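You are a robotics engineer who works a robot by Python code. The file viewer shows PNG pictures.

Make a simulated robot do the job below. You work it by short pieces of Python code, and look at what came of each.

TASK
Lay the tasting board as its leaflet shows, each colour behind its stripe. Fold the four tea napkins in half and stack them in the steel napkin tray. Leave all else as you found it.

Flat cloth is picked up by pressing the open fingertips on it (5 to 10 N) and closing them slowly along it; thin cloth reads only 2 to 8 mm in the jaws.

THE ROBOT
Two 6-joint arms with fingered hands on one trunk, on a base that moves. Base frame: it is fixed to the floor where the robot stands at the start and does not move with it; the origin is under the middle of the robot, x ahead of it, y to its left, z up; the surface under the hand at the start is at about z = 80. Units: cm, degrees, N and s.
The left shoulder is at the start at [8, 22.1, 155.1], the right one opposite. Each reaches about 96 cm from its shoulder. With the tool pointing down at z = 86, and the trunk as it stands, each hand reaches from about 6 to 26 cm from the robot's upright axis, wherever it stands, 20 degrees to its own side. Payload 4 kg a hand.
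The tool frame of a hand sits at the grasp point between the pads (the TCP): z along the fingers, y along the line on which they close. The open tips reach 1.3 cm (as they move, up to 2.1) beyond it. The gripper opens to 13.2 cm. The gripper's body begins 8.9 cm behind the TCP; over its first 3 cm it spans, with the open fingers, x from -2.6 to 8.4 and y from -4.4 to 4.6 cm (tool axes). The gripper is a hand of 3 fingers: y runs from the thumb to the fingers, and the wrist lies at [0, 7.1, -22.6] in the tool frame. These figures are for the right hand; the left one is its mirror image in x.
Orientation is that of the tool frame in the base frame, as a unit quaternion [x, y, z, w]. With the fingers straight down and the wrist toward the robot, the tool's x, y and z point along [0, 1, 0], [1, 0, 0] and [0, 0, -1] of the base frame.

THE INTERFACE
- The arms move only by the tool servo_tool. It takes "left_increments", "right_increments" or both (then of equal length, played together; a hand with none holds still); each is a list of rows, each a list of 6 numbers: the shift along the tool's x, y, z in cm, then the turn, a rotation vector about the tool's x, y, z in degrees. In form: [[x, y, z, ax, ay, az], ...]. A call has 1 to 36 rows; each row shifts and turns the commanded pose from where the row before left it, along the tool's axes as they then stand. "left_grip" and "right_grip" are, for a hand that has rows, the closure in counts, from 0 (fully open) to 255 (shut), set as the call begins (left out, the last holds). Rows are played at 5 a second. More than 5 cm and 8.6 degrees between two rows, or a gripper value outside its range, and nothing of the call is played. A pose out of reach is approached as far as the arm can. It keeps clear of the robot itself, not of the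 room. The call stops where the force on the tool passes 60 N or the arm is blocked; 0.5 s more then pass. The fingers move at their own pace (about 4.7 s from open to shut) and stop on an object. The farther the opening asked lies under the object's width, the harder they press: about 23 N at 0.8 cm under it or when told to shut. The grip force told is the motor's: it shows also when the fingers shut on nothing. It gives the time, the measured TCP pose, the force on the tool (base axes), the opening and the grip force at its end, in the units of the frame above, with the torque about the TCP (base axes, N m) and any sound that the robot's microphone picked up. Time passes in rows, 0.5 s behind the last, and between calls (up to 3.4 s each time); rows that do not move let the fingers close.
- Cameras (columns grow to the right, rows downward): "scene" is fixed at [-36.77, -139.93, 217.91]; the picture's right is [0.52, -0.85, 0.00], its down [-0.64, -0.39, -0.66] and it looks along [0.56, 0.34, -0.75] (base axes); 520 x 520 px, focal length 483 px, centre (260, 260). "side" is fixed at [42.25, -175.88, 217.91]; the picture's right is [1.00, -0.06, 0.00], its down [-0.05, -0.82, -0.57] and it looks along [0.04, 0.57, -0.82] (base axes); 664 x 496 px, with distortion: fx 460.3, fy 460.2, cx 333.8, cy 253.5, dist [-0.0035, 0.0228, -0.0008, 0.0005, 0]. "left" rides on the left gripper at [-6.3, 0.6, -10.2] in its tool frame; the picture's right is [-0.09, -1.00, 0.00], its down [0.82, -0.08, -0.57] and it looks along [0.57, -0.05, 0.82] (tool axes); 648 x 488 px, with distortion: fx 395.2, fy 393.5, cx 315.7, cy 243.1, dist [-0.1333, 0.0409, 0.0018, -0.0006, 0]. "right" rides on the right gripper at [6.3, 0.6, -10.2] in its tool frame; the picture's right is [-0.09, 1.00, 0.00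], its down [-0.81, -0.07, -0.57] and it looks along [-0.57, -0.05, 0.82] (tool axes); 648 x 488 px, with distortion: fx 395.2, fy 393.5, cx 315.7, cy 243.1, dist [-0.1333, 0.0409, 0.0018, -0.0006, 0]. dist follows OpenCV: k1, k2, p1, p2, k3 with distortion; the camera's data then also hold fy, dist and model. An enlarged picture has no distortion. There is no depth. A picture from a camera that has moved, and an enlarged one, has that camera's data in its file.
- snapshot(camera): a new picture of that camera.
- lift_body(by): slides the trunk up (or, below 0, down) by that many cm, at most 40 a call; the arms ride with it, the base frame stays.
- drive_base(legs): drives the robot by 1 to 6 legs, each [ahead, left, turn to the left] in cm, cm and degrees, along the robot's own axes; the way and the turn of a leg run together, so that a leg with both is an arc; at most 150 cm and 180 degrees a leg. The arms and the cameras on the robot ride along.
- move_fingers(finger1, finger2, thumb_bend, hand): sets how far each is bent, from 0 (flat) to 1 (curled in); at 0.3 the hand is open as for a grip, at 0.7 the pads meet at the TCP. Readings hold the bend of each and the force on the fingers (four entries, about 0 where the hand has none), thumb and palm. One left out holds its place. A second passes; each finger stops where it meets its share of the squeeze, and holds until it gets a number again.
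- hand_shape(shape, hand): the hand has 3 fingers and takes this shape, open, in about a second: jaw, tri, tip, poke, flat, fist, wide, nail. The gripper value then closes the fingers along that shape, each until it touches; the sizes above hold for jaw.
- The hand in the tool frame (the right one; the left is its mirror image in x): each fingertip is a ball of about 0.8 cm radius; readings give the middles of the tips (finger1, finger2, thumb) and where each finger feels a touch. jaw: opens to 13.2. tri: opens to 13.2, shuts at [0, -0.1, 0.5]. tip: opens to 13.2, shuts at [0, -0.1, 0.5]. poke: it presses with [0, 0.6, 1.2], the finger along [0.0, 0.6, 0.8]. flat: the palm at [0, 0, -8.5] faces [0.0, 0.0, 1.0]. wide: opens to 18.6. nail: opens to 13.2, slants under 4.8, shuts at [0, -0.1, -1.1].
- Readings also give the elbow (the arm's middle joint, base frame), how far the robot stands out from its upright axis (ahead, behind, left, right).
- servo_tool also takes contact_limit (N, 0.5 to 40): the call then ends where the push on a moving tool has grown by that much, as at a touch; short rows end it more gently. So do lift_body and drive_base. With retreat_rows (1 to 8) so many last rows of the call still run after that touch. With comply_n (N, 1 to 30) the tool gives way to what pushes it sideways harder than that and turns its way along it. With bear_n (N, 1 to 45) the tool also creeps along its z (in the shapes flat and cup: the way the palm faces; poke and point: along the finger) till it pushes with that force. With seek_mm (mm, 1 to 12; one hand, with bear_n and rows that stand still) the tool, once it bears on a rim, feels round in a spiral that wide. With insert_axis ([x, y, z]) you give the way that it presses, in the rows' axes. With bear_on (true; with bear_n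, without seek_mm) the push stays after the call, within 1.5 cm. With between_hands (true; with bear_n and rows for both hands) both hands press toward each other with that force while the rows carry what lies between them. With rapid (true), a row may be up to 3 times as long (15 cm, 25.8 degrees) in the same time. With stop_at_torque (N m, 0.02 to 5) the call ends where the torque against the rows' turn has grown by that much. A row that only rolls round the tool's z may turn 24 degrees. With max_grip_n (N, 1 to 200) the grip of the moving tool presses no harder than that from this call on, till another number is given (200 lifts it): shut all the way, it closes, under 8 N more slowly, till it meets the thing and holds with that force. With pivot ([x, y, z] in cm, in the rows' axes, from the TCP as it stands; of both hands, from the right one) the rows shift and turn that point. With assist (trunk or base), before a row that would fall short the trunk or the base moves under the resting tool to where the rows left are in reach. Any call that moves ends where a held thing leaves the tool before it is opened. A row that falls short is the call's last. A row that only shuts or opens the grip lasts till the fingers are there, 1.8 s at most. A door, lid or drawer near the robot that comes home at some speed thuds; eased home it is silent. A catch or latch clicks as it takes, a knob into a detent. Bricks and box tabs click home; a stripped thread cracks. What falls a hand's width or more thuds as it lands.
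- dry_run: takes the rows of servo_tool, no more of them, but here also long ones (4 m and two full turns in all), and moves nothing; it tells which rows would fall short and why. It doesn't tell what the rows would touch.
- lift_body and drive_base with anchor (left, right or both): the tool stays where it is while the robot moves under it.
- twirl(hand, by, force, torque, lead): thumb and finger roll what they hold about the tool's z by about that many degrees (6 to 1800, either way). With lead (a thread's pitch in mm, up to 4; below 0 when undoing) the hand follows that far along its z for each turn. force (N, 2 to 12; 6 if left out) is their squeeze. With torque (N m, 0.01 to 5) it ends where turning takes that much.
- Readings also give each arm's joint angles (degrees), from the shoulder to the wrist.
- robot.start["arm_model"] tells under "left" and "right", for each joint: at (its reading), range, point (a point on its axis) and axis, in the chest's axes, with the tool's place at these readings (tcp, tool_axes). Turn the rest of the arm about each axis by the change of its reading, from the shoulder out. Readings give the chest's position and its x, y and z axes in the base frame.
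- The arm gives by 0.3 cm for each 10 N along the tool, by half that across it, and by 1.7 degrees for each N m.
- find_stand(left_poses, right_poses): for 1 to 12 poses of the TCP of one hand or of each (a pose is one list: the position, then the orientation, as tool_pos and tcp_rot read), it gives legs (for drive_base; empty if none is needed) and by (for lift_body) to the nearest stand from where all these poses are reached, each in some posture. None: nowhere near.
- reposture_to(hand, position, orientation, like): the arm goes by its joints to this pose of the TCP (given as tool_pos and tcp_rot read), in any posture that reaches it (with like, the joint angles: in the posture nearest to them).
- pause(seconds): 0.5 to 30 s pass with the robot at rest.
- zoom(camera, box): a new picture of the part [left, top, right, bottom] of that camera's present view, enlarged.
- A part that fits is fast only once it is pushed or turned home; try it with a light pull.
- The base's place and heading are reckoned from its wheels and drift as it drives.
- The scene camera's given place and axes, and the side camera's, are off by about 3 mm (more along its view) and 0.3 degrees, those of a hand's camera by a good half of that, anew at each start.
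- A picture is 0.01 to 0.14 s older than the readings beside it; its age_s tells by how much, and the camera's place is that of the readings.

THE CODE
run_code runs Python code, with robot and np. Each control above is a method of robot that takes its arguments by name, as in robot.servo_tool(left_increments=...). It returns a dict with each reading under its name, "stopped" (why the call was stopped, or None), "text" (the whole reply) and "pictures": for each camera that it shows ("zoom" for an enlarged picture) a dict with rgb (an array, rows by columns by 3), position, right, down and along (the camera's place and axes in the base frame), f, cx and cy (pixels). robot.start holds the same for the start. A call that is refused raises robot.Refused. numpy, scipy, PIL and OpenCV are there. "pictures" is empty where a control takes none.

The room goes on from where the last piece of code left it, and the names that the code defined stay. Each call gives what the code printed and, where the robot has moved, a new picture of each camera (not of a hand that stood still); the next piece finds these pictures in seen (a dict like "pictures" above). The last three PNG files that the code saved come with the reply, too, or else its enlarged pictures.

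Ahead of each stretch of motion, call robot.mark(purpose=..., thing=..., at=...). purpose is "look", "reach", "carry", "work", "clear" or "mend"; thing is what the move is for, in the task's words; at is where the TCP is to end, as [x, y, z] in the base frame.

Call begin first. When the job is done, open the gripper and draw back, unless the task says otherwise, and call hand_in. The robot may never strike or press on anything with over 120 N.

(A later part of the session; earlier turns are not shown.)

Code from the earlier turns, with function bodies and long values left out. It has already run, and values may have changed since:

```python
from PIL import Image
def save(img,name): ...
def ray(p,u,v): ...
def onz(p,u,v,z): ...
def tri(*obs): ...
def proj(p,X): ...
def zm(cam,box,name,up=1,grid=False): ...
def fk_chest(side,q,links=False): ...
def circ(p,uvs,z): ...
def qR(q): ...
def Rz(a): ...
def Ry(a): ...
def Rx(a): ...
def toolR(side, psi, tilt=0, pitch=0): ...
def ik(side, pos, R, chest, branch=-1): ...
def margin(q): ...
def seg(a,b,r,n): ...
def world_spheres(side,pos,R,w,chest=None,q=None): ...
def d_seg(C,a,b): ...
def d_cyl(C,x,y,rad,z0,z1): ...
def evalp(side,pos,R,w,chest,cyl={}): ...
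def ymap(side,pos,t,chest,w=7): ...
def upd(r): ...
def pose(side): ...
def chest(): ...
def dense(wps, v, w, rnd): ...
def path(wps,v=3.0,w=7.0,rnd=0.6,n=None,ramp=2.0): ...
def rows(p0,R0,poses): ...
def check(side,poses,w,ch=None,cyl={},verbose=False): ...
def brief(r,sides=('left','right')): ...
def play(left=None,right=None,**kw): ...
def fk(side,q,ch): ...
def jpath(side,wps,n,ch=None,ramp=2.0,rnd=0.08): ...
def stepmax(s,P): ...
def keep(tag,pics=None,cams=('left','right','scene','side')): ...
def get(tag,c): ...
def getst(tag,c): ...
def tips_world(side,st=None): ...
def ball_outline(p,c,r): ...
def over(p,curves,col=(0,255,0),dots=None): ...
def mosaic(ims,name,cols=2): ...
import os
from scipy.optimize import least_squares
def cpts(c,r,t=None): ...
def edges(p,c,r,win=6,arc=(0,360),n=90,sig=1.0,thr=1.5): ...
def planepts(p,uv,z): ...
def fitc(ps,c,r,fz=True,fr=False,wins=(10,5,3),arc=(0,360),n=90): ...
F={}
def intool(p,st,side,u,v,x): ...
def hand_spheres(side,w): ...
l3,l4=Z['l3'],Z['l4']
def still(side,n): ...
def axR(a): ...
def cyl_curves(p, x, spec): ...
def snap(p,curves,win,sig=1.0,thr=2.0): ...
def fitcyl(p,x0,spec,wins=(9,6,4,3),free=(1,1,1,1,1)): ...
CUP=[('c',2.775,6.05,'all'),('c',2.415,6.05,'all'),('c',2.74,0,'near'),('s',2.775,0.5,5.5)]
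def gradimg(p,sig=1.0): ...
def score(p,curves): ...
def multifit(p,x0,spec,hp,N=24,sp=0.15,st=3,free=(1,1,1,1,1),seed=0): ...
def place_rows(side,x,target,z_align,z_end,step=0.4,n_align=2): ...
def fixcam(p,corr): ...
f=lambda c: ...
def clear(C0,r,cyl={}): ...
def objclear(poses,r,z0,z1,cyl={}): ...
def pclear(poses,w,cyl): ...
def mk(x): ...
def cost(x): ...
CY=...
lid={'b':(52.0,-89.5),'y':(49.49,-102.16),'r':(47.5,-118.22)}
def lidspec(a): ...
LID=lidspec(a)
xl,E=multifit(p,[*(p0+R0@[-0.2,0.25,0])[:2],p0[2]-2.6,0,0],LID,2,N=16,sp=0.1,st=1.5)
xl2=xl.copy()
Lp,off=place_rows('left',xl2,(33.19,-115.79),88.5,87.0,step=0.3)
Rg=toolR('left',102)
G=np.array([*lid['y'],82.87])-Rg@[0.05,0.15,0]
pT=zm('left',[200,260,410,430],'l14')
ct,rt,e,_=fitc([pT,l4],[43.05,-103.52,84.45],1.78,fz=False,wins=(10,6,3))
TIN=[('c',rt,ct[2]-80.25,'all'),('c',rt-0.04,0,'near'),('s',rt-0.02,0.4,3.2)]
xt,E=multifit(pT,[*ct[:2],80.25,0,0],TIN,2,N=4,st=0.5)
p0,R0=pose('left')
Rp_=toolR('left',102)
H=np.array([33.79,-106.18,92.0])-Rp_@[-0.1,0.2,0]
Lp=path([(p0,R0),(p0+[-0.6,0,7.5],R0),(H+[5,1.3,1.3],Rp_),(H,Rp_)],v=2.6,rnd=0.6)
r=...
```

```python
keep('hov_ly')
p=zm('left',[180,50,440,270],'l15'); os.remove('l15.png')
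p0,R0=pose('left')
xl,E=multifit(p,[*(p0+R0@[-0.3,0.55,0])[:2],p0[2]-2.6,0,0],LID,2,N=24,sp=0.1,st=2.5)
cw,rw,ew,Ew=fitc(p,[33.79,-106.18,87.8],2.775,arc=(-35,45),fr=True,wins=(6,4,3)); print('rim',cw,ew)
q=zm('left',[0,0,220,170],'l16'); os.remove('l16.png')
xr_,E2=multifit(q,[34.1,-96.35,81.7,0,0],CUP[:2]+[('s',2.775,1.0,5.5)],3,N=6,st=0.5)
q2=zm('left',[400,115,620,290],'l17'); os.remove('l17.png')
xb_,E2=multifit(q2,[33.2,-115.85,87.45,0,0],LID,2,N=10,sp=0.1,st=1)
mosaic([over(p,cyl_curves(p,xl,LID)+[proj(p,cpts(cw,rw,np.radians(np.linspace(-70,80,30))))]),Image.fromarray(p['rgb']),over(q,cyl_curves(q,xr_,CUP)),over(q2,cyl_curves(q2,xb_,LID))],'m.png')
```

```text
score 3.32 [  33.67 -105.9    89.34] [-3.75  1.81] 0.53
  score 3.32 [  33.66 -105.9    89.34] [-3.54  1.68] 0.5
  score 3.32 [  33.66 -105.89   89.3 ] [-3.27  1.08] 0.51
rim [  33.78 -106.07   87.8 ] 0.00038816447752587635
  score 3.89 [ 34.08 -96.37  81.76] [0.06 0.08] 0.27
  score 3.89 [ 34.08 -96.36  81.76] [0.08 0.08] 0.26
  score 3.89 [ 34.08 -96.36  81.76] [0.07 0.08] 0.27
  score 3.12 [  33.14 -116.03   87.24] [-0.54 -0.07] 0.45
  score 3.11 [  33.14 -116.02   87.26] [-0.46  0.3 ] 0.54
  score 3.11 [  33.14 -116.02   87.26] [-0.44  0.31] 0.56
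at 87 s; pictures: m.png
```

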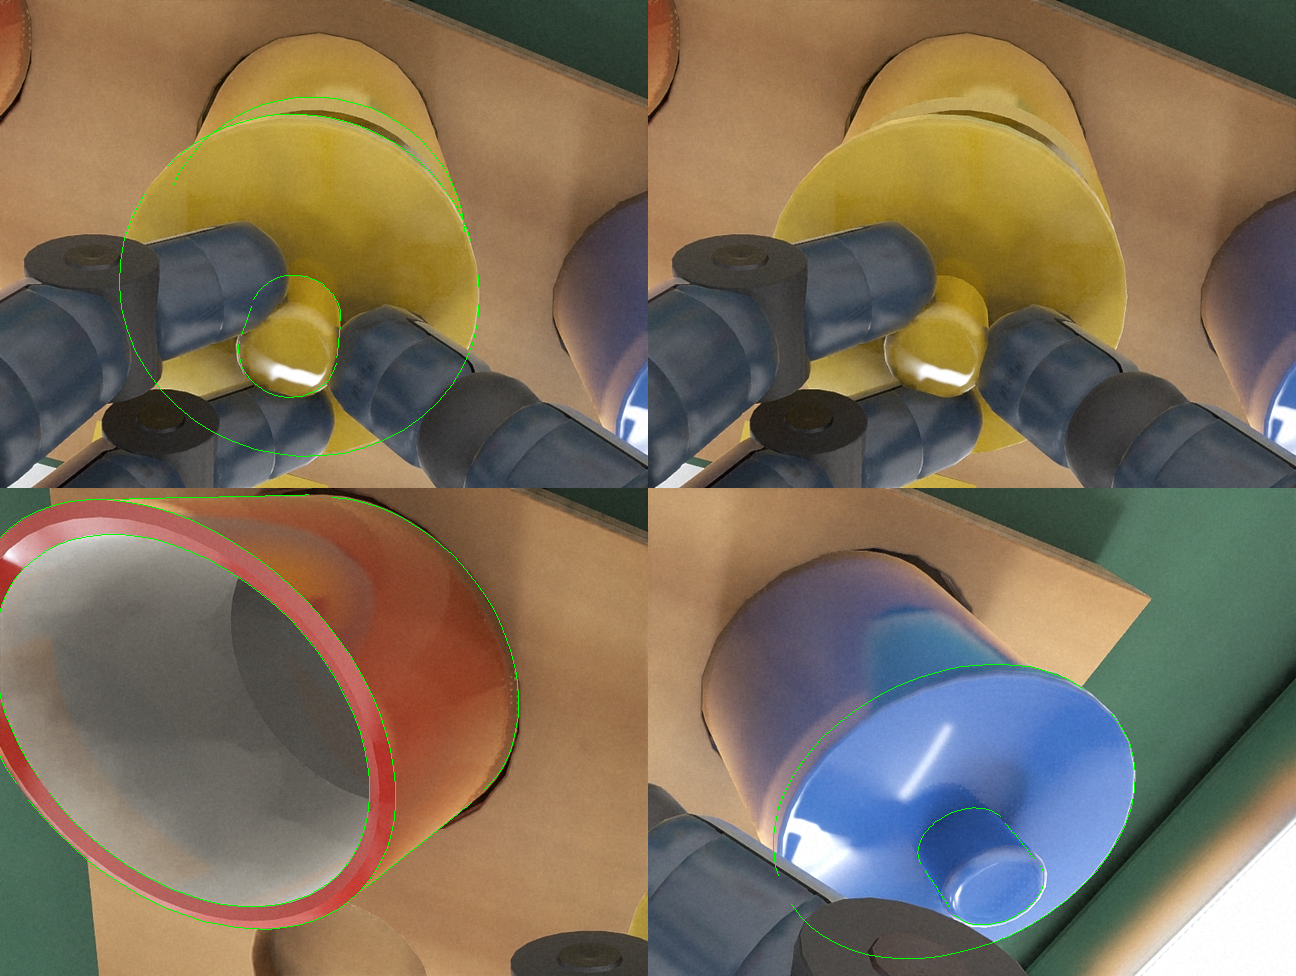

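```python
Lp,off=place_rows('left',xl,(33.76,-106.1),88.4,86.9,step=0.3)
r=play(left=Lp,contact_limit=3); print('lid base',pose('left')[0]-off, r['left_fingertips'],r['left_finger forces'])
p=zm('left',[180,50,440,270],'l18')
xl,E=multifit(p,[33.76,-106.1,87.4,0,0],LID,2,N=10,sp=0.1,st=1.5)
```

```text
t 88.7 stopped: stopped in row 7 (left hand): the force on the tool changed by as much as was asked; the commanded pose now lies on the row's line, as far along as the tool got
left [33.76, -106.81, 89.9] F [-0.3, 0.4, 0.2] T [-0.06, -0.02, -0.01] w 0.37 g 7.2 q [-21.2, -17.9, 0.0, 115.2, 30.2, -75.7, 119.7]
chest [-0.96, -114.3, 149.07] [-1.21, -114.39, 0.8] []
lid base [  33.78 -106.12   87.37] [[-1.24, 1.51, 0.6], [1.11, 0.66, 0.44], [0.06, -0.87, 0.26]] [8.9, 5.5, 0.0, 0.1, 4.3, 0.0]
  score 3.05 [  33.75 -106.14   87.42] [-0.41  0.85] 0.51
  score 3.05 [  33.75 -106.13   87.44] [-0.22  1.63] 0.64
  score 3.05 [  33.75 -106.14   87.41] [-0.31  0.85] 0.53
at 89 s; pictures: scene, left, side, l18.png
```

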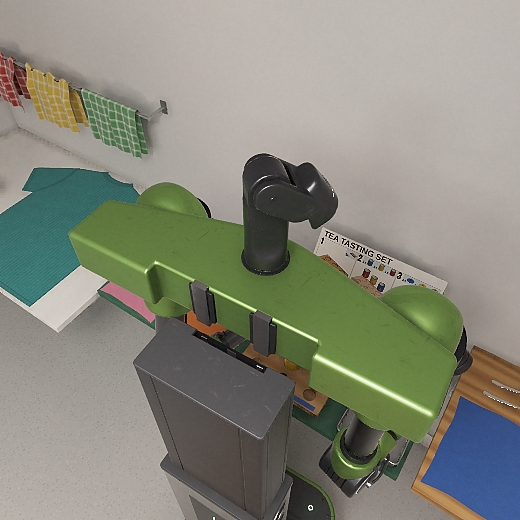

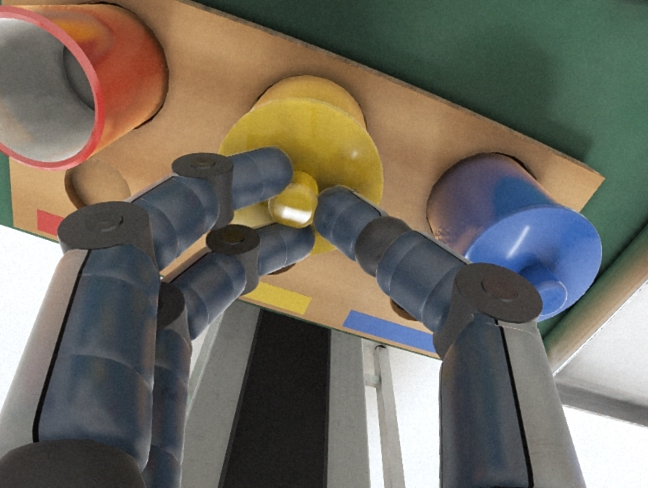

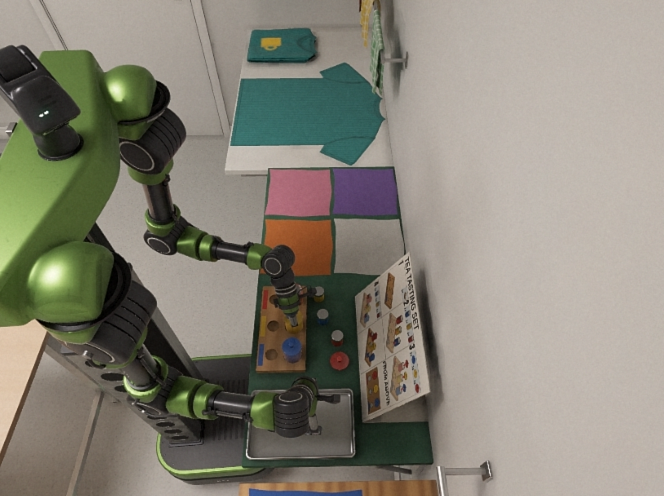

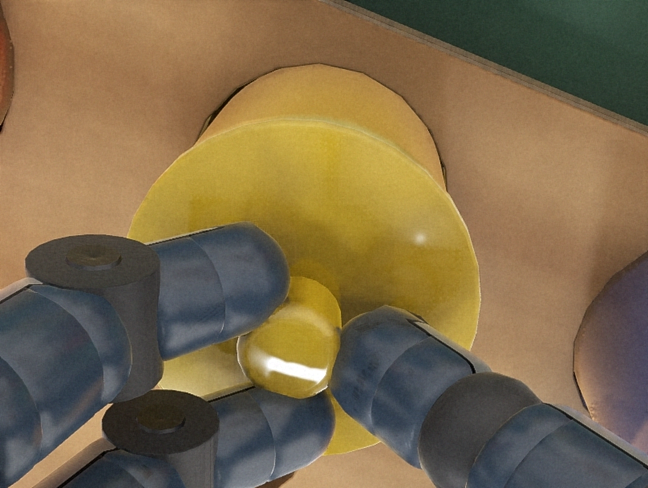

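```python
keep('set_ly')
for tag,w,a,b,c,d in (('g_ly',3.1,(68,222),(169,161),(543,297),None),('hov_lb',0.45,(112,220),(210,163),(507,290),None),('held_r',4.8,(50,228),(147,162),(574,312),None)):
    pp_,st=get(tag,'left'),getst(tag,'left'); print(w,'PIP',intool(pp_,st,'left',*a,-2.25),'DIP',intool(pp_,st,'left',*b,-2.15),'tPIP',intool(pp_,st,'left',*c,-1.15))
CY['cup_y']=(33.76,-106.1,2.95,81,88.5); CY['knob_y']=(33.76,-106.1,0.8,88,89.9)
for ps in (30,40,50,125,130,135,140):
    print(ps,[tuple(round(float(a),1) for a in evalp('left',(*lid['r'],82.85),toolR('left',ps,t),3.0,chest(),CY)[:2]) for t in (0,-6,6)])
```

```text
3.1 PIP [-2.25  4.73 -4.42] DIP [-2.15  3.8  -1.25] tPIP [-1.15 -4.92 -4.3 ]
0.45 PIP [-2.25  3.94 -4.23] DIP [-2.15  2.76 -1.19] tPIP [-1.15 -4.14 -4.13]
4.8 PIP [-2.25  4.86 -4.75] DIP [-2.15  4.23 -1.56] tPIP [-1.15 -5.36 -4.81]
30 [(15.3, 2.0), (15.5, 2.2), (16.3, 1.8)]
40 [(19.2, 1.4), (18.6, 1.6), (20.9, 1.2)]
50 [(23.8, 0.7), (22.4, 0.9), (26.1, 0.6)]
125 [(27.4, 0.3), (30.1, 0.2), (23.9, 0.5)]
130 [(20.1, 0.5), (23.6, 0.4), (15.9, 0.7)]
135 [(12.4, 0.8), (16.7, 0.6), (7.6, 1.0)]
140 [(4.4, 1.1), (9.3, 0.9), (-0.8, 1.3)]
at 89 s; pictures: none, as the robot has not moved
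```

```python
p0,R0=pose('left'); Rg=toolR('left',44); G=np.array([*lid['r'],82.85])-Rg@[0.15,0.2,0]
Lp=still('left',3)+path([(p0,R0),(p0+[0.3,0,3.2],R0),(G+[-2,1.5,8.5],toolR('left',55)),(G+[0,0,4.5],Rg),(G,Rg)],v=2.6,rnd=0.6)
check('left',Lp[5:],3.2,cyl=CY); print(stepmax('left',Lp))
robot.mark(purpose='reach',thing='red lid',at=G.tolist())
r=play(left=Lp,left_grip=193); print(r['left_fingertips'],r['left_finger forces'])
```

```text
left 12 rows; joint margin 13.2 at 7; clearance 1.3 (tin_r) at 11; max dq 8
(np.float64(2.41), np.float64(6.73))
t 93.3 stopped: None
left [47.49, -118.49, 82.87] F [0.3, 0.1, 0.4] T [-0.01, 0.04, 0.0] w 3.22 g 0.1 q [-26.0, 22.2, 0.0, 56.9, 36.7, -94.3, 66.9]
chest [-0.86, -114.38, 149.08] [-1.22, -114.39, 0.8] []
[[-1.19, 2.41, 0.5], [1.2, 2.39, 0.56], [0.05, -2.52, 0.44]] [0.1, 0.0, 0.0, 0.0, 0.1, 0.0]
at 93 s; pictures: scene, left, side
```

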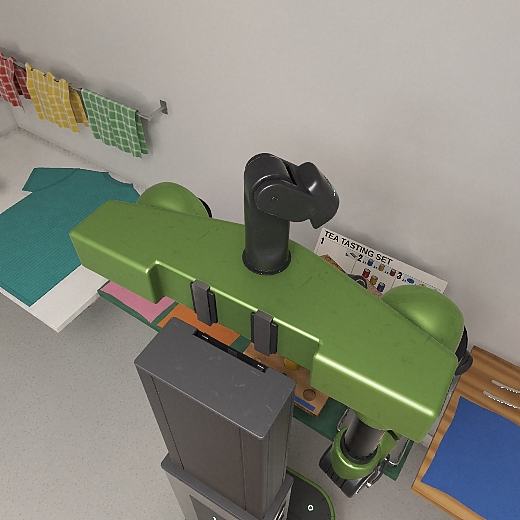

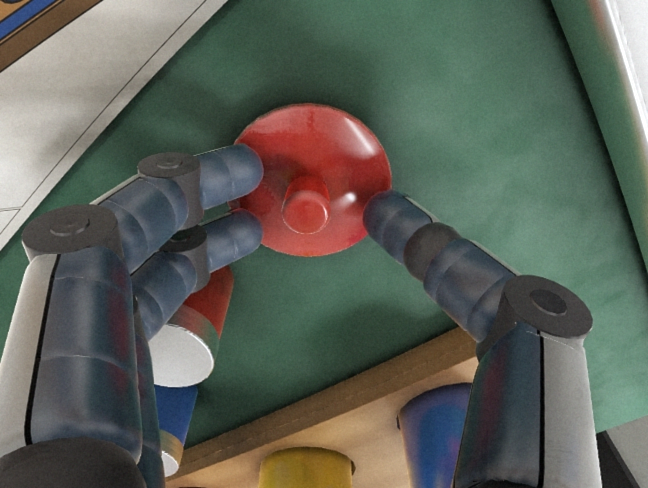

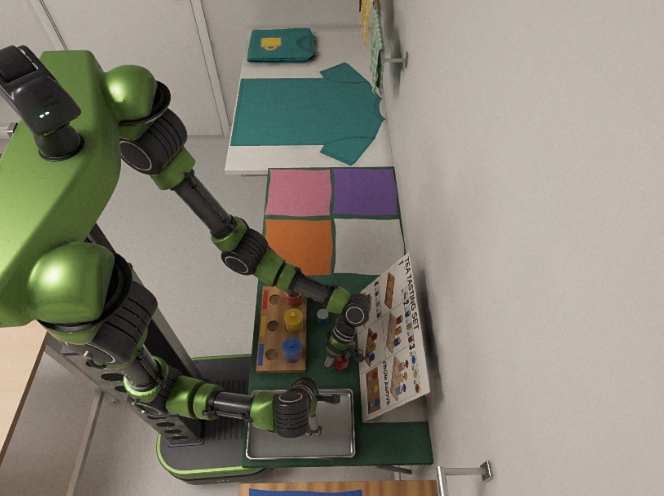

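```python
keep('g_lr')
r=upd(robot.servo_tool(left_increments=[[0]*6]*2,left_grip=255,max_grip_n=9)); brief(r,['left']); print(r['left_fingertips'],r['left_finger forces'])
p0,R0=pose('left'); Rp_=toolR('left',115); H=np.array([34.08,-96.35,92.0])-Rp_@[-0.15,0.3,0]
Lp=path([(p0,R0),(p0+[-0.3,0,7.0],toolR('left',50)),(H+[6,-5,1.3],toolR('left',103)),(H,Rp_)],v=2.7,rnd=0.6)
check('left',Lp,1,cyl=CY); print(stepmax('left',Lp),objclear(Lp,2.95,-0.01,0,{}))
if r['left_grip_force']>5 and r['left_width']>0.25:
    robot.mark(purpose='carry',thing='red lid',at=[H[0],H[1],90.0])
    r=play(left=Lp); print(r['left_fingertips'],r['left_finger forces'])
    p=zm('left',[180,50,440,270],'l19'); os.remove('l19.png')
    p0,R0=pose('left'); ft=np.array(r['left_fingertips'])
    xl,E=multifit(p,[*(p0+R0@[-0.15,ft[2,1]+1.35,0])[:2],p0[2]-2.6,0,0],LID,2,N=24,sp=0.12,st=2.5)
    cw,rw,ew,Ew=fitc(p,[34.08,-96.35,87.8],2.775,arc=(-20,60),fr=True,wins=(6,4,3)); print('rim',cw,ew)
    mosaic([over(p,cyl_curves(p,xl,LID)+[proj(p,cpts(cw,rw,np.radians(np.linspace(-50,100,30))))]),Image.fromarray(p['rgb'])],'m.png')
```

```text
t 95.2 stopped: None
left [47.47, -118.53, 82.85] F [0.1, 0.2, 2.0] T [0.01, -0.06, 0.01] w 0.47 g 9.3 q [-26.1, 22.1, 0.0, 57.0, 36.6, -94.2, 66.9]
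chest [-0.87, -114.37, 149.08] [-1.21, -114.39, 0.8] []
[[-1.16, 0.94, 0.48], [1.23, 1.01, 0.53], [0.03, -1.16, 0.39]] [4.4, 6.8, 0.0, 0.0, 8.9, 0.0]
left 16 rows; joint margin 14.4 at 3; clearance 1.7 (tin_r) at 0; max dq 6
(np.float64(2.52), np.float64(6.55)) {'wall': 22.6, 'leaf': 3.7, 'railL': 77.7, 'railR': 49.3}
t 98.9 stopped: None
left [34.08, -96.64, 92.05] F [0.6, 0.2, -0.4] T [-0.03, 0.1, -0.01] w 0.47 g 9.1 q [3.6, -20.8, 0.0, 120.4, 37.2, -84.7, 112.3]
chest [-0.98, -114.3, 149.08] [-1.21, -114.39, 0.8] []
[[-1.16, 0.94, 0.48], [1.23, 1.01, 0.53], [-0.01, -1.17, 0.35]] [4.2, 5.9, 0.0, 0.0, 9.1, 0.0]
  score 3.31 [ 33.82 -96.54  89.33] [-3.24 -0.31] 0.63
  score 3.31 [ 33.82 -96.54  89.33] [-3.47 -0.38] 0.75
  score 3.31 [ 33.82 -96.54  89.33] [-3.34 -0.3 ] 0.69
rim [ 34.04 -96.28  87.8 ] 0.003553837028638096
at 99 s; pictures: scene, left, side, m.png
```

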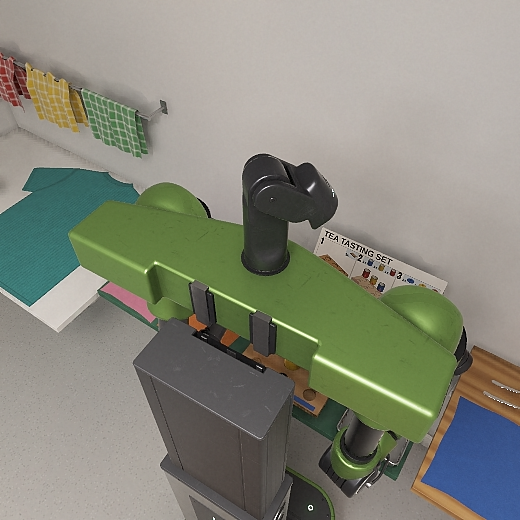

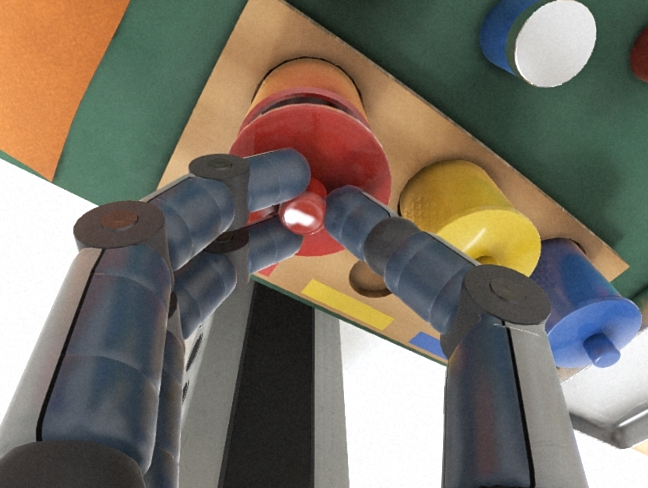

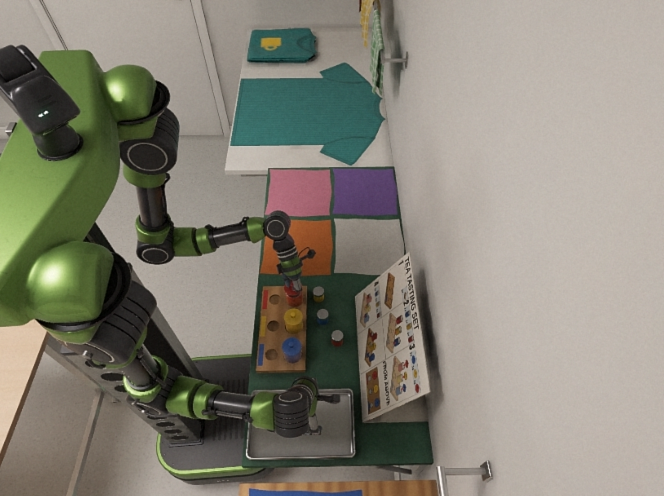

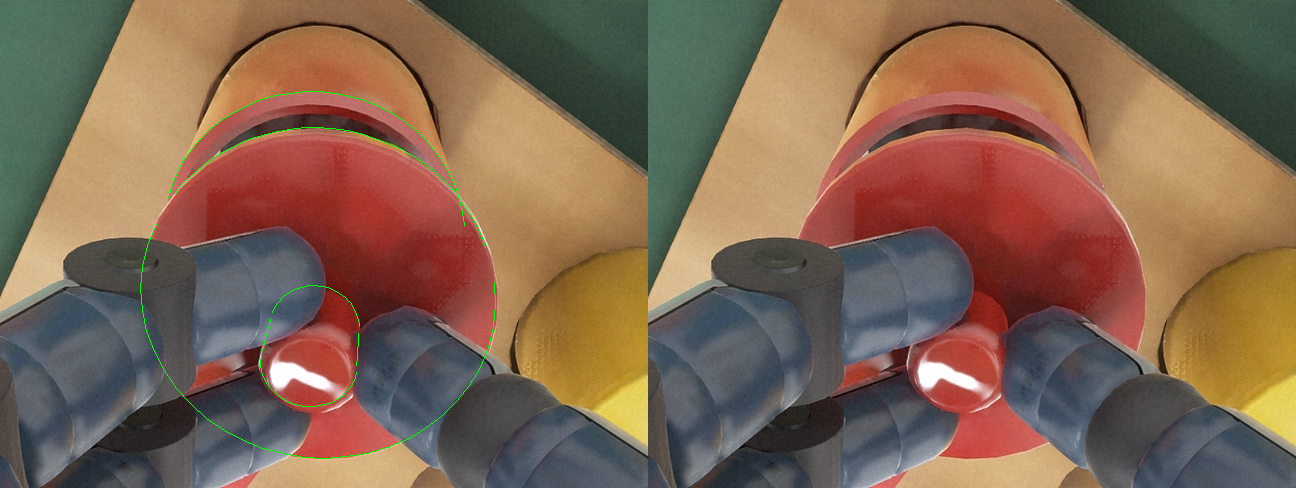

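```python
Lp,off=place_rows('left',xl,(34.03,-96.3),88.4,86.9,step=0.3)
r=play(left=Lp,contact_limit=3); print('lid base',pose('left')[0]-off, r['left_fingertips'],r['left_finger forces'])
p=zm('left',[180,50,440,270],'l20')
xl,E=multifit(p,[34.04,-96.3,87.4,0,0],LID,2,N=10,sp=0.1,st=1.5)
```

```text
t 101.1 stopped: stopped in row 7 (left hand): the force on the tool changed by as much as was asked; the commanded pose now lies on the row's line, as far along as the tool got
left [34.3, -96.54, 89.94] F [-0.7, 0.7, 1.3] T [-0.14, -0.03, 0.0] w 0.37 g 8.9 q [0.8, -20.4, 0.0, 117.2, 33.6, -81.2, 112.6]
chest [-0.97, -114.29, 149.07] [-1.21, -114.39, 0.8] []
lid base [ 34.02 -96.28  87.23] [[-1.16, 0.94, 0.48], [1.17, 1.01, 0.54], [-0.01, -1.17, 0.35]] [4.7, 6.1, 0.0, 0.0, 10.2, 0.0]
  score 2.92 [ 34.   -96.32  87.23] [-0.94 -1.05] 0.93
  score 2.89 [ 33.99 -96.33  87.21] [-1.09 -0.97] 0.99
  score 2.88 [ 33.99 -96.33  87.18] [-0.83 -1.63] 0.99
at 101 s; pictures: scene, left, side, l20.png
```

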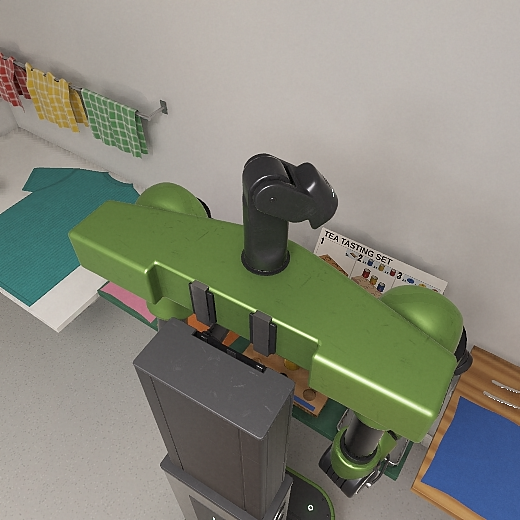

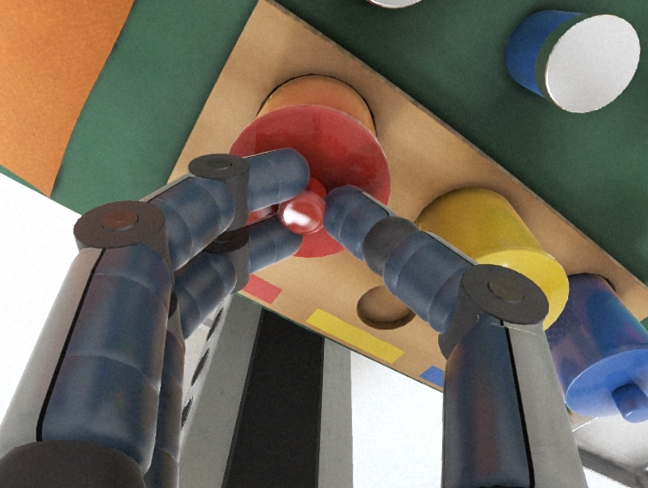

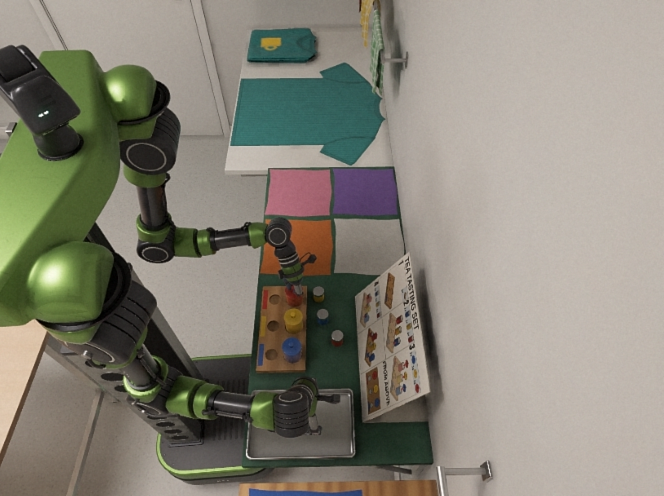

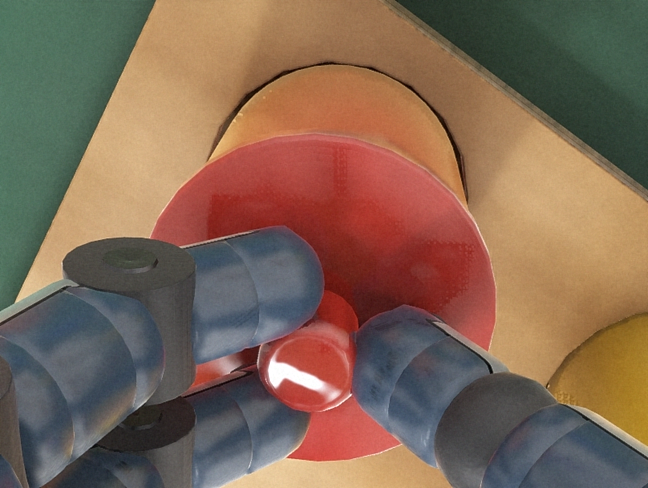

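```python
keep('set_lr')
CY['cup_r']=(34.03,-96.3,2.95,81,88.5); CY['knob_r']=(34.03,-96.3,0.8,88,89.9)
tin={'y':(42.03,-94.98),'b':(43.0,-103.57),'r':(47.24,-111.38)}
for k in 'ybr':
    c={a:b for a,b in CY.items() if a!='tin_'+k and not (a.startswith('tin') and 'ybr'.index(a[-1])<'ybr'.index(k))}
    print(k,'pick',[(ps,)+tuple(round(float(a),1) for a in evalp('left',(*tin[k],83.4),toolR('left',ps),5.6,chest(),c)[:2]) for ps in range(60,150,10)])
    print(k,'put ',[(ps,)+tuple(round(float(a),1) for a in evalp('left',(*F['w'+k][:2],85.5),toolR('left',ps),5.6,chest(),c)[:2]) for ps in range(50,150,10)])
```

```text
y pick [(60, 6.5, 2.1), (70, 11.6, 1.9), (80, 17.2, 1.3), (90, 23.1, 0.9), (100, 29.5, 0.8), (110, 36.1, 1.1), (120, 42.9, 1.6), (130, 49.6, 1.8), (140, 44.5, 0.8)]
y put  [(50, 11.7, 0.3), (60, 17.8, 1.1), (70, 24.3, 1.7), (80, 31.3, 2.4), (90, 35.0, 3.0), (100, 33.9, 3.1), (110, 33.0, 2.5), (120, 32.2, 1.8), (130, 22.9, 0.9), (140, 4.7, 0.0)]
b pick [(60, 14.0, 2.7), (70, 19.6, 3.7), (80, 25.6, 3.0), (90, 31.9, 2.2), (100, 38.5, 1.6), (110, 45.1, 1.2), (120, 51.4, 1.0), (130, 40.5, 1.2), (140, 27.5, 1.7)]
b put  [(50, 22.2, 0.2), (60, 28.9, 0.9), (70, 35.8, 1.6), (80, 40.8, 2.2), (90, 39.6, 2.9), (100, 38.6, 3.0), (110, 26.0, 2.4), (120, 10.4, 1.7), (130, -6.6, 0.9), (140, 7.8, -0.0)]
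r pick [(60, 21.7, 3.5), (70, 27.3, 3.9), (80, 33.2, 4.4), (90, 39.4, 4.7), (100, 45.7, 4.9), (110, 51.1, 4.7), (120, 42.3, 4.2), (130, 29.7, 3.8), (140, 15.3, 3.4)]
r put  [(50, -0.4, 0.2), (60, 4.4, 0.9), (70, 9.7, 1.6), (80, 15.6, 2.2), (90, 22.0, 2.9), (100, 28.8, 3.0), (110, 32.3, 2.4), (120, 31.4, 1.7), (130, 30.5, 0.8), (140, 29.8, -0.0)]
at 101 s; pictures: none, as the robot has not moved
```

```python
def without(*ks): return {a:b for a,b in CY.items() if a not in ks}
p0,R0=pose('left'); Rg=toolR('left',120); G=np.array([*tin['y'],83.3])-Rg@[0.08,0.1,0]
Lp=still('left',3)+path([(p0,R0),(p0+[0.3,0,3.3],R0),(G+[0,0,9],Rg),(G,Rg)],v=2.4,rnd=0.7)
check('left',Lp[5:],5.6,cyl=without('tin_y'))
robot.mark(purpose='reach',thing='yellow tin',at=G.tolist())
r=play(left=Lp,left_grip=147); print(r['left_fingertips'],r['left_finger forces'])
pT=zm('left',[190,70,450,280],'l21'); os.remove('l21.png')
Image.fromarray(pT['rgb']).save('m.png')
```

```text
left 9 rows; joint margin 27.6 at 0; clearance 1.6 (tin_b) at 8; max dq 4
t 104.9 stopped: None
left [42.17, -95.04, 83.34] F [0.0, 0.0, 0.5] T [0.01, 0.0, 0.02] w 5.55 g 0.1 q [4.9, -8.5, 0.0, 95.7, 37.9, -72.5, 107.4]
chest [-0.94, -114.29, 149.08] [-1.21, -114.39, 0.8] []
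[[-1.22, 3.55, 0.55], [1.29, 3.6, 0.58], [0.03, -3.65, 0.39]] [0.0, 0.0, 0.1, 0.1, 0.1, 0.1]
at 105 s; pictures: scene, left, side, m.png
```

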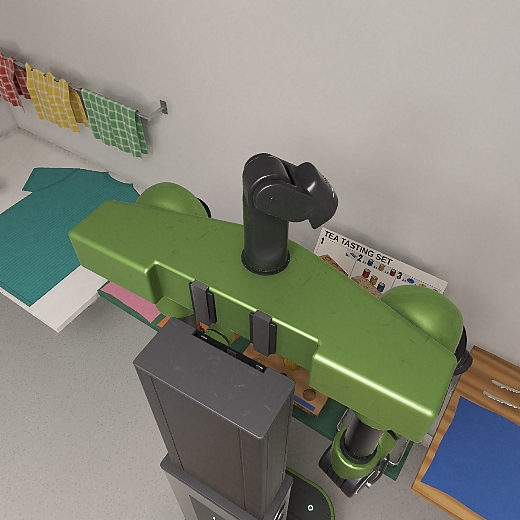

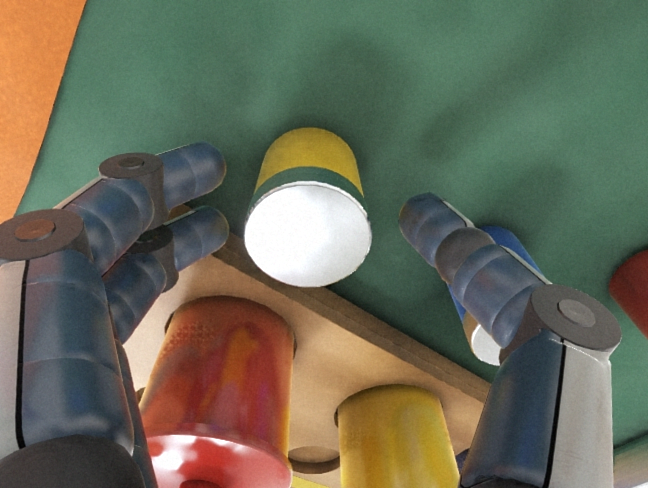

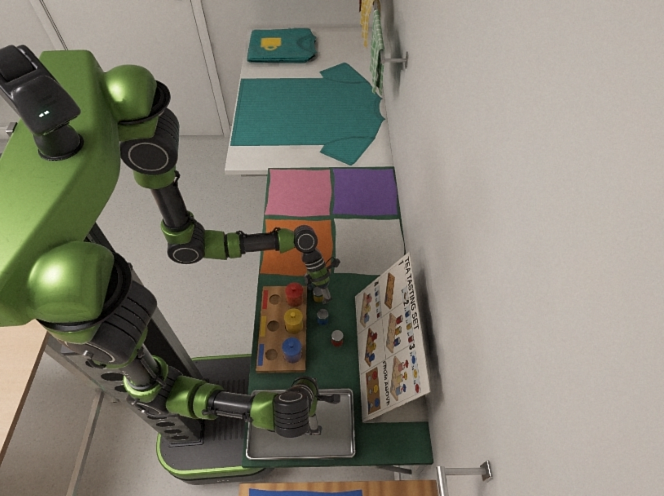

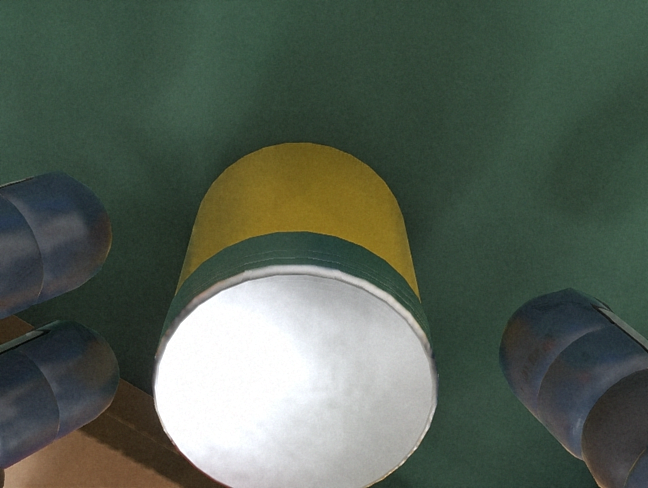

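```python
keep('g_ty')
pT=zm('left',[180,80,460,300],'l21'); os.remove('l21.png')
def tinspec(a): return [('c',a[0],0,'near'),('c',a[0]+0.01,a[1],'near'),('s',a[0],0.3,a[1]-0.2),('c',a[3],a[2],'far')]
a=np.array([1.78,3.25,4.15,1.8]); x=np.array([42.03,-94.98,80.25,0,0.]); views=[pT,l3]
for w in (14,10,6,3,3):
    S=[snap(p,cyl_curves(p,x,tinspec(a)),w if p is pT else min(w,4)) for p in views]
    def res(y):
        xx=np.r_[y[:2],80.25,0,0]
        return np.concatenate([((np.vstack(cyl_curves(p,xx,tinspec(y[2:])))-E)*N).sum(1)[ok] for p,(E,N,ok) in zip(views,S)])
    s=least_squares(res,np.r_[x[:2],a],loss='cauchy',f_scale=1.5); x[:2]=s.x[:2]; a=s.x[2:]
print(x,a,np.median(np.abs(s.fun))); TIN=tinspec(a)
over(pT,cyl_curves(pT,x,TIN)).save('m0.png')
r=upd(robot.servo_tool(left_increments=[[0]*6]*2,left_grip=255,max_grip_n=10)); brief(r,['left']); print(r['left_fingertips'],r['left_finger forces'])
p0,R0=pose('left'); Rp_=toolR('left',118); H=np.array([26.96,-105.78,86.6])-Rp_@[0.08,0.1,0]
Lp=path([(p0,R0),(p0+[0,0,11],R0),(H+[1.5,1.0,8.0],Rp_),(H+[0,0,5],Rp_),(H,Rp_)],v=2.8,rnd=0.55)
check('left',Lp,3.4,cyl=without('tin_y')); print(objclear([(p+[0,0,-1.3],R) for p,R in Lp],1.8,-0.01,0,without('tin_y')))
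if 2.3<r['left_width']<3.7:
    robot.mark(purpose='carry',thing='yellow tin',at=[H[0],H[1],84.8])
    r=play(left=Lp); print(r['left_fingertips'],r['left_finger forces'])
    p=zm('left',[180,80,460,300],'l22')
```

```text
[ 42.11 -94.9   80.25   0.     0.  ] [1.79 3.32 4.29 1.79] 0.5239599194045561
t 106.8 stopped: None
left [42.14, -95.01, 83.34] F [-0.1, 0.3, 0.5] T [-0.03, 0.0, 0.02] w 2.79 g 7.5 q [4.9, -8.6, 0.0, 95.8, 37.9, -72.5, 107.4]
chest [-0.95, -114.29, 149.08] [-1.21, -114.39, 0.8] []
[[-1.24, 2.27, 0.53], [1.24, 2.14, 0.56], [-0.01, -2.42, 0.39]] [2.9, 4.3, 0.0, 0.0, 7.0, 0.1]
left 15 rows; joint margin 18.9 at 10; clearance 1.8 (cup_y) at 14; max dq 5
{'wall': 30.1, 'leaf': 10.5, 'railL': 74.8, 'railR': 66.0, 'cup_r': 2.9, 'cup_b': 6.9, 'cup_y': 1.9, 'tin_b': 5.0, 'tin_r': 13.5, 'knob_b': 9.1, 'knob_y': 2.9, 'knob_r': 2.7}
t 110.2 stopped: None
left [27.05, -105.81, 86.6] F [-0.1, 0.7, 0.2] T [-0.11, -0.01, 0.01] w 2.91 g 7.9 q [-24.5, -29.9, 0.0, 117.0, 28.3, -56.8, 132.5]
chest [-1.02, -114.29, 149.08] [-1.21, -114.39, 0.8] []
[[-1.24, 2.27, 0.53], [1.19, 2.21, 0.51], [0.01, -2.35, 0.33]] [3.7, 4.7, 0.0, 0.0, 8.3, 0.0]
at 110 s; pictures: scene, left, side, m0.png, l22.png
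```

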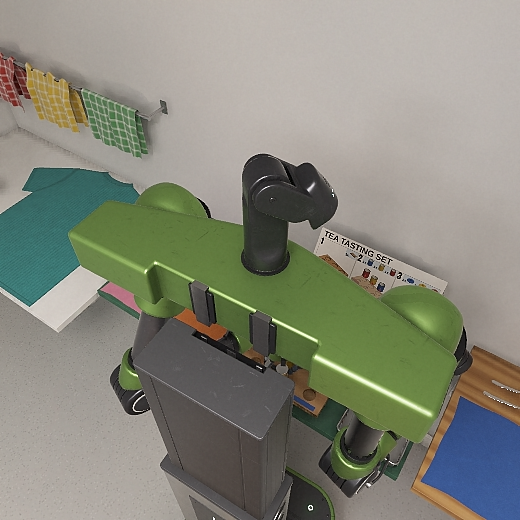

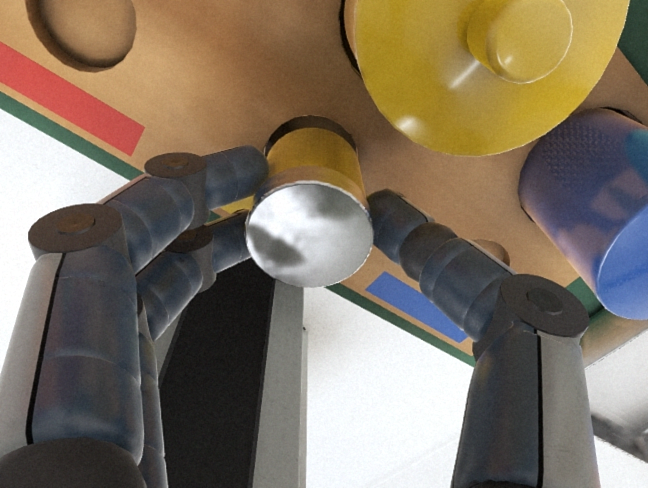

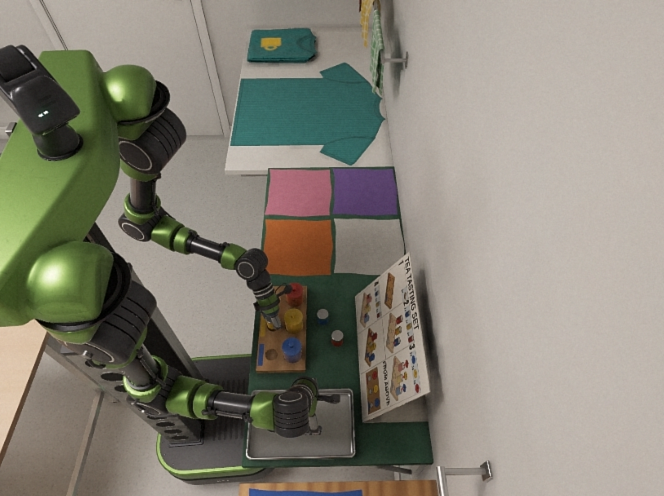

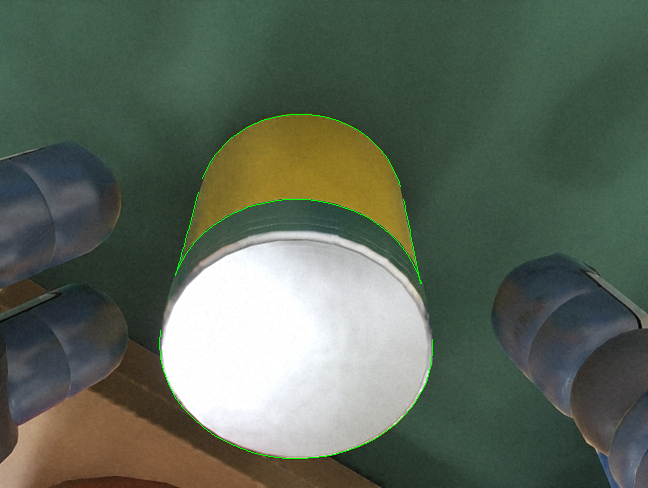

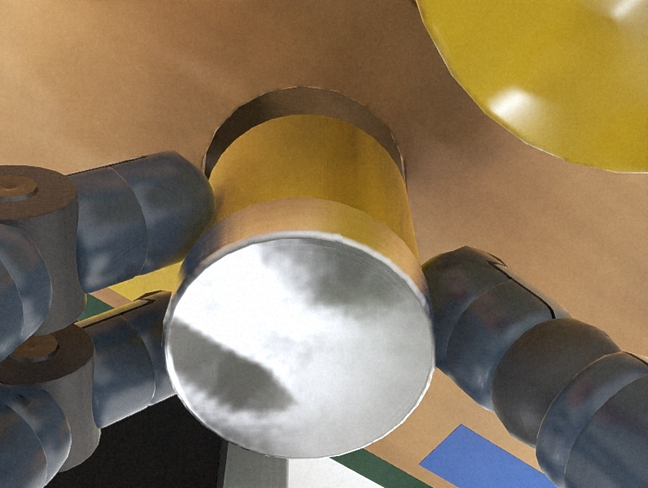

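```python
def tinfit(p,k,ps):
    p0,R0=pose('left')
    xt,E=multifit(p,[*(p0+R0@[0,0.1,0])[:2],p0[2]-3.09,0,0],TIN,2.5,N=12,sp=0.08,st=1.5)
    cw,rw,ew,Ew=fitc(p,[*(F['w'+k][:2]+[0,-0.08]),82.25],1.91,arc=(ps-90-70,ps-90+70),fr=True,wins=(9,5,3)); print('well',cw,ew)
    over(p,cyl_curves(p,xt,TIN)+[proj(p,cpts(cw,rw,np.radians(np.linspace(ps-180,ps,30))))]).save('m.png'); return xt,cw
xt,cw=tinfit(p,'y',118)
q=zm('left',[0,0,160,120],'l23'); os.remove('l23.png'); print('wr',fitc(q,[*F['wr'][:2],82.25],1.91,wins=(14,6,3))[:3])
```

```text
score 4.15 [  27.07 -105.76   83.57] [-1.03 -0.15] 0.37
  score 4.15 [  27.07 -105.76   83.57] [-1.02 -0.16] 0.38
  score 4.15 [  27.07 -105.76   83.57] [-1.01 -0.15] 0.39
well [  26.97 -105.77   82.25] 0.0070135293791946385
wr (array([ 27.27, -96.11,  82.25]), np.float64(1.818993444022612), 0.009818087046584378)
at 110 s; pictures: m.png
```

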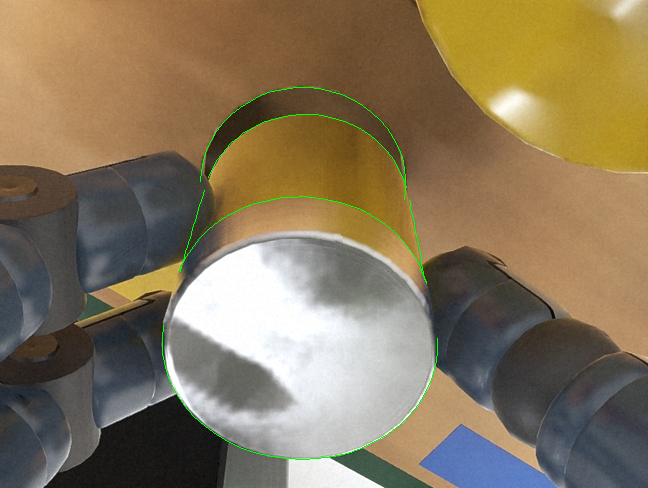

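```python
Lp,off=place_rows('left',xt,cw[:2],82.8,81.0,step=0.36)
r=play(left=Lp,contact_limit=3.5); print('tin base',pose('left')[0]-off, r['left_finger forces'])
```

```text
t 112.2 stopped: stopped in row 7 (left hand): the force on the tool changed by as much as was asked; the commanded pose now lies on the row's line, as far along as the tool got
left [26.97, -105.8, 84.66] F [-0.1, 0.4, 0.6] T [-0.05, 0.02, 0.0] w 2.91 g 9.4 q [-25.5, -29.2, 0.0, 113.5, 27.8, -54.6, 131.9]
chest [-0.98, -114.3, 149.07] [-1.22, -114.39, 0.8] []
tin base [  26.98 -105.7    81.63] [4.7, 5.8, 0.0, 0.0, 9.8, 0.1]
at 112 s; pictures: scene, left, side
```

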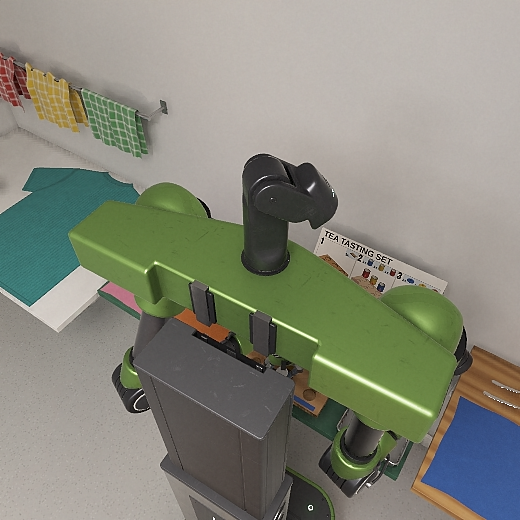

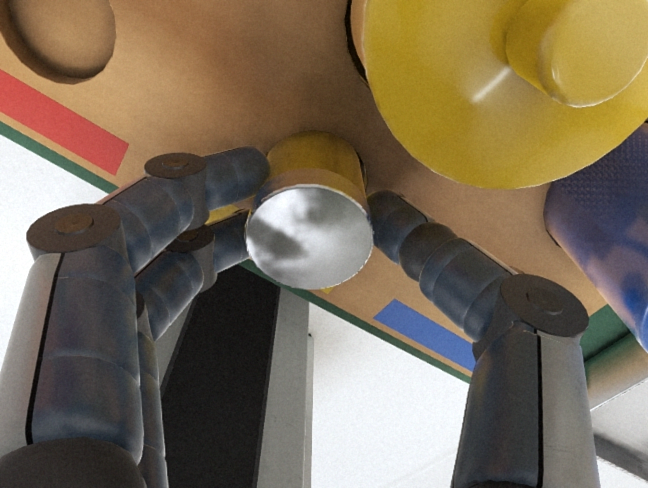

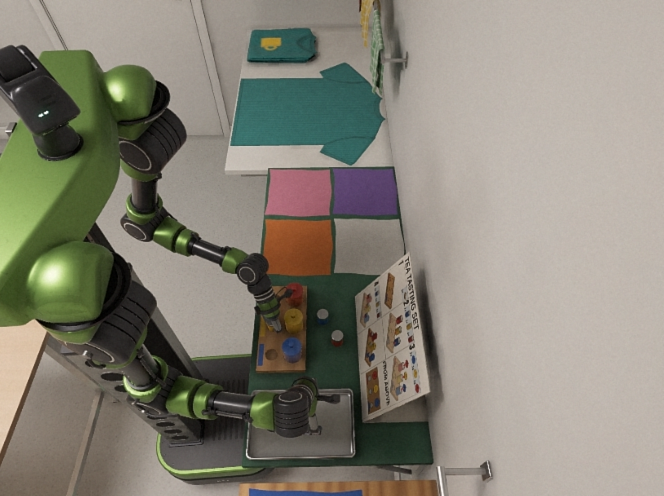

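```python
CY['tin_y']=(26.97,-105.75,1.8,81,86)
p0,R0=pose('left'); Rg=toolR('left',78); G=np.array([*tin['b'],83.3])-Rg@[0.05,0.1,0]
Lp=still('left',3)+path([(p0,R0),(p0+[0,0,8.8],toolR('left',114)),(G+[0,0,10.2],toolR('left',82)),(G,Rg)],v=2.8,rnd=0.6)
check('left',Lp[4:],5.6,cyl=without('tin_b')); print(stepmax('left',Lp))
robot.mark(purpose='reach',thing='blue tin',at=G.tolist())
r=play(left=Lp,left_grip=147); print(r['left_fingertips'],r['left_finger forces'])
```

```text
left 14 rows; joint margin 15.9 at 8; clearance 1.1 (tin_y) at 0; max dq 6
(np.float64(2.71), np.float64(5.35))
t 117.2 stopped: None
left [42.99, -103.68, 83.16] F [0.2, 0.5, 0.8] T [-0.06, 0.04, 0.01] w 5.61 g 0.1 q [-7.8, 0.5, 0.0, 86.1, 39.8, -90.5, 83.9]
chest [-0.92, -114.31, 149.08] [-1.21, -114.39, 0.8] []
[[-1.23, 3.55, 0.57], [1.2, 3.53, 0.46], [-0.1, -3.7, 0.44]] [0.0, 0.1, 0.0, 0.0, 0.0, 0.0]
at 117 s; pictures: scene, left, side
```

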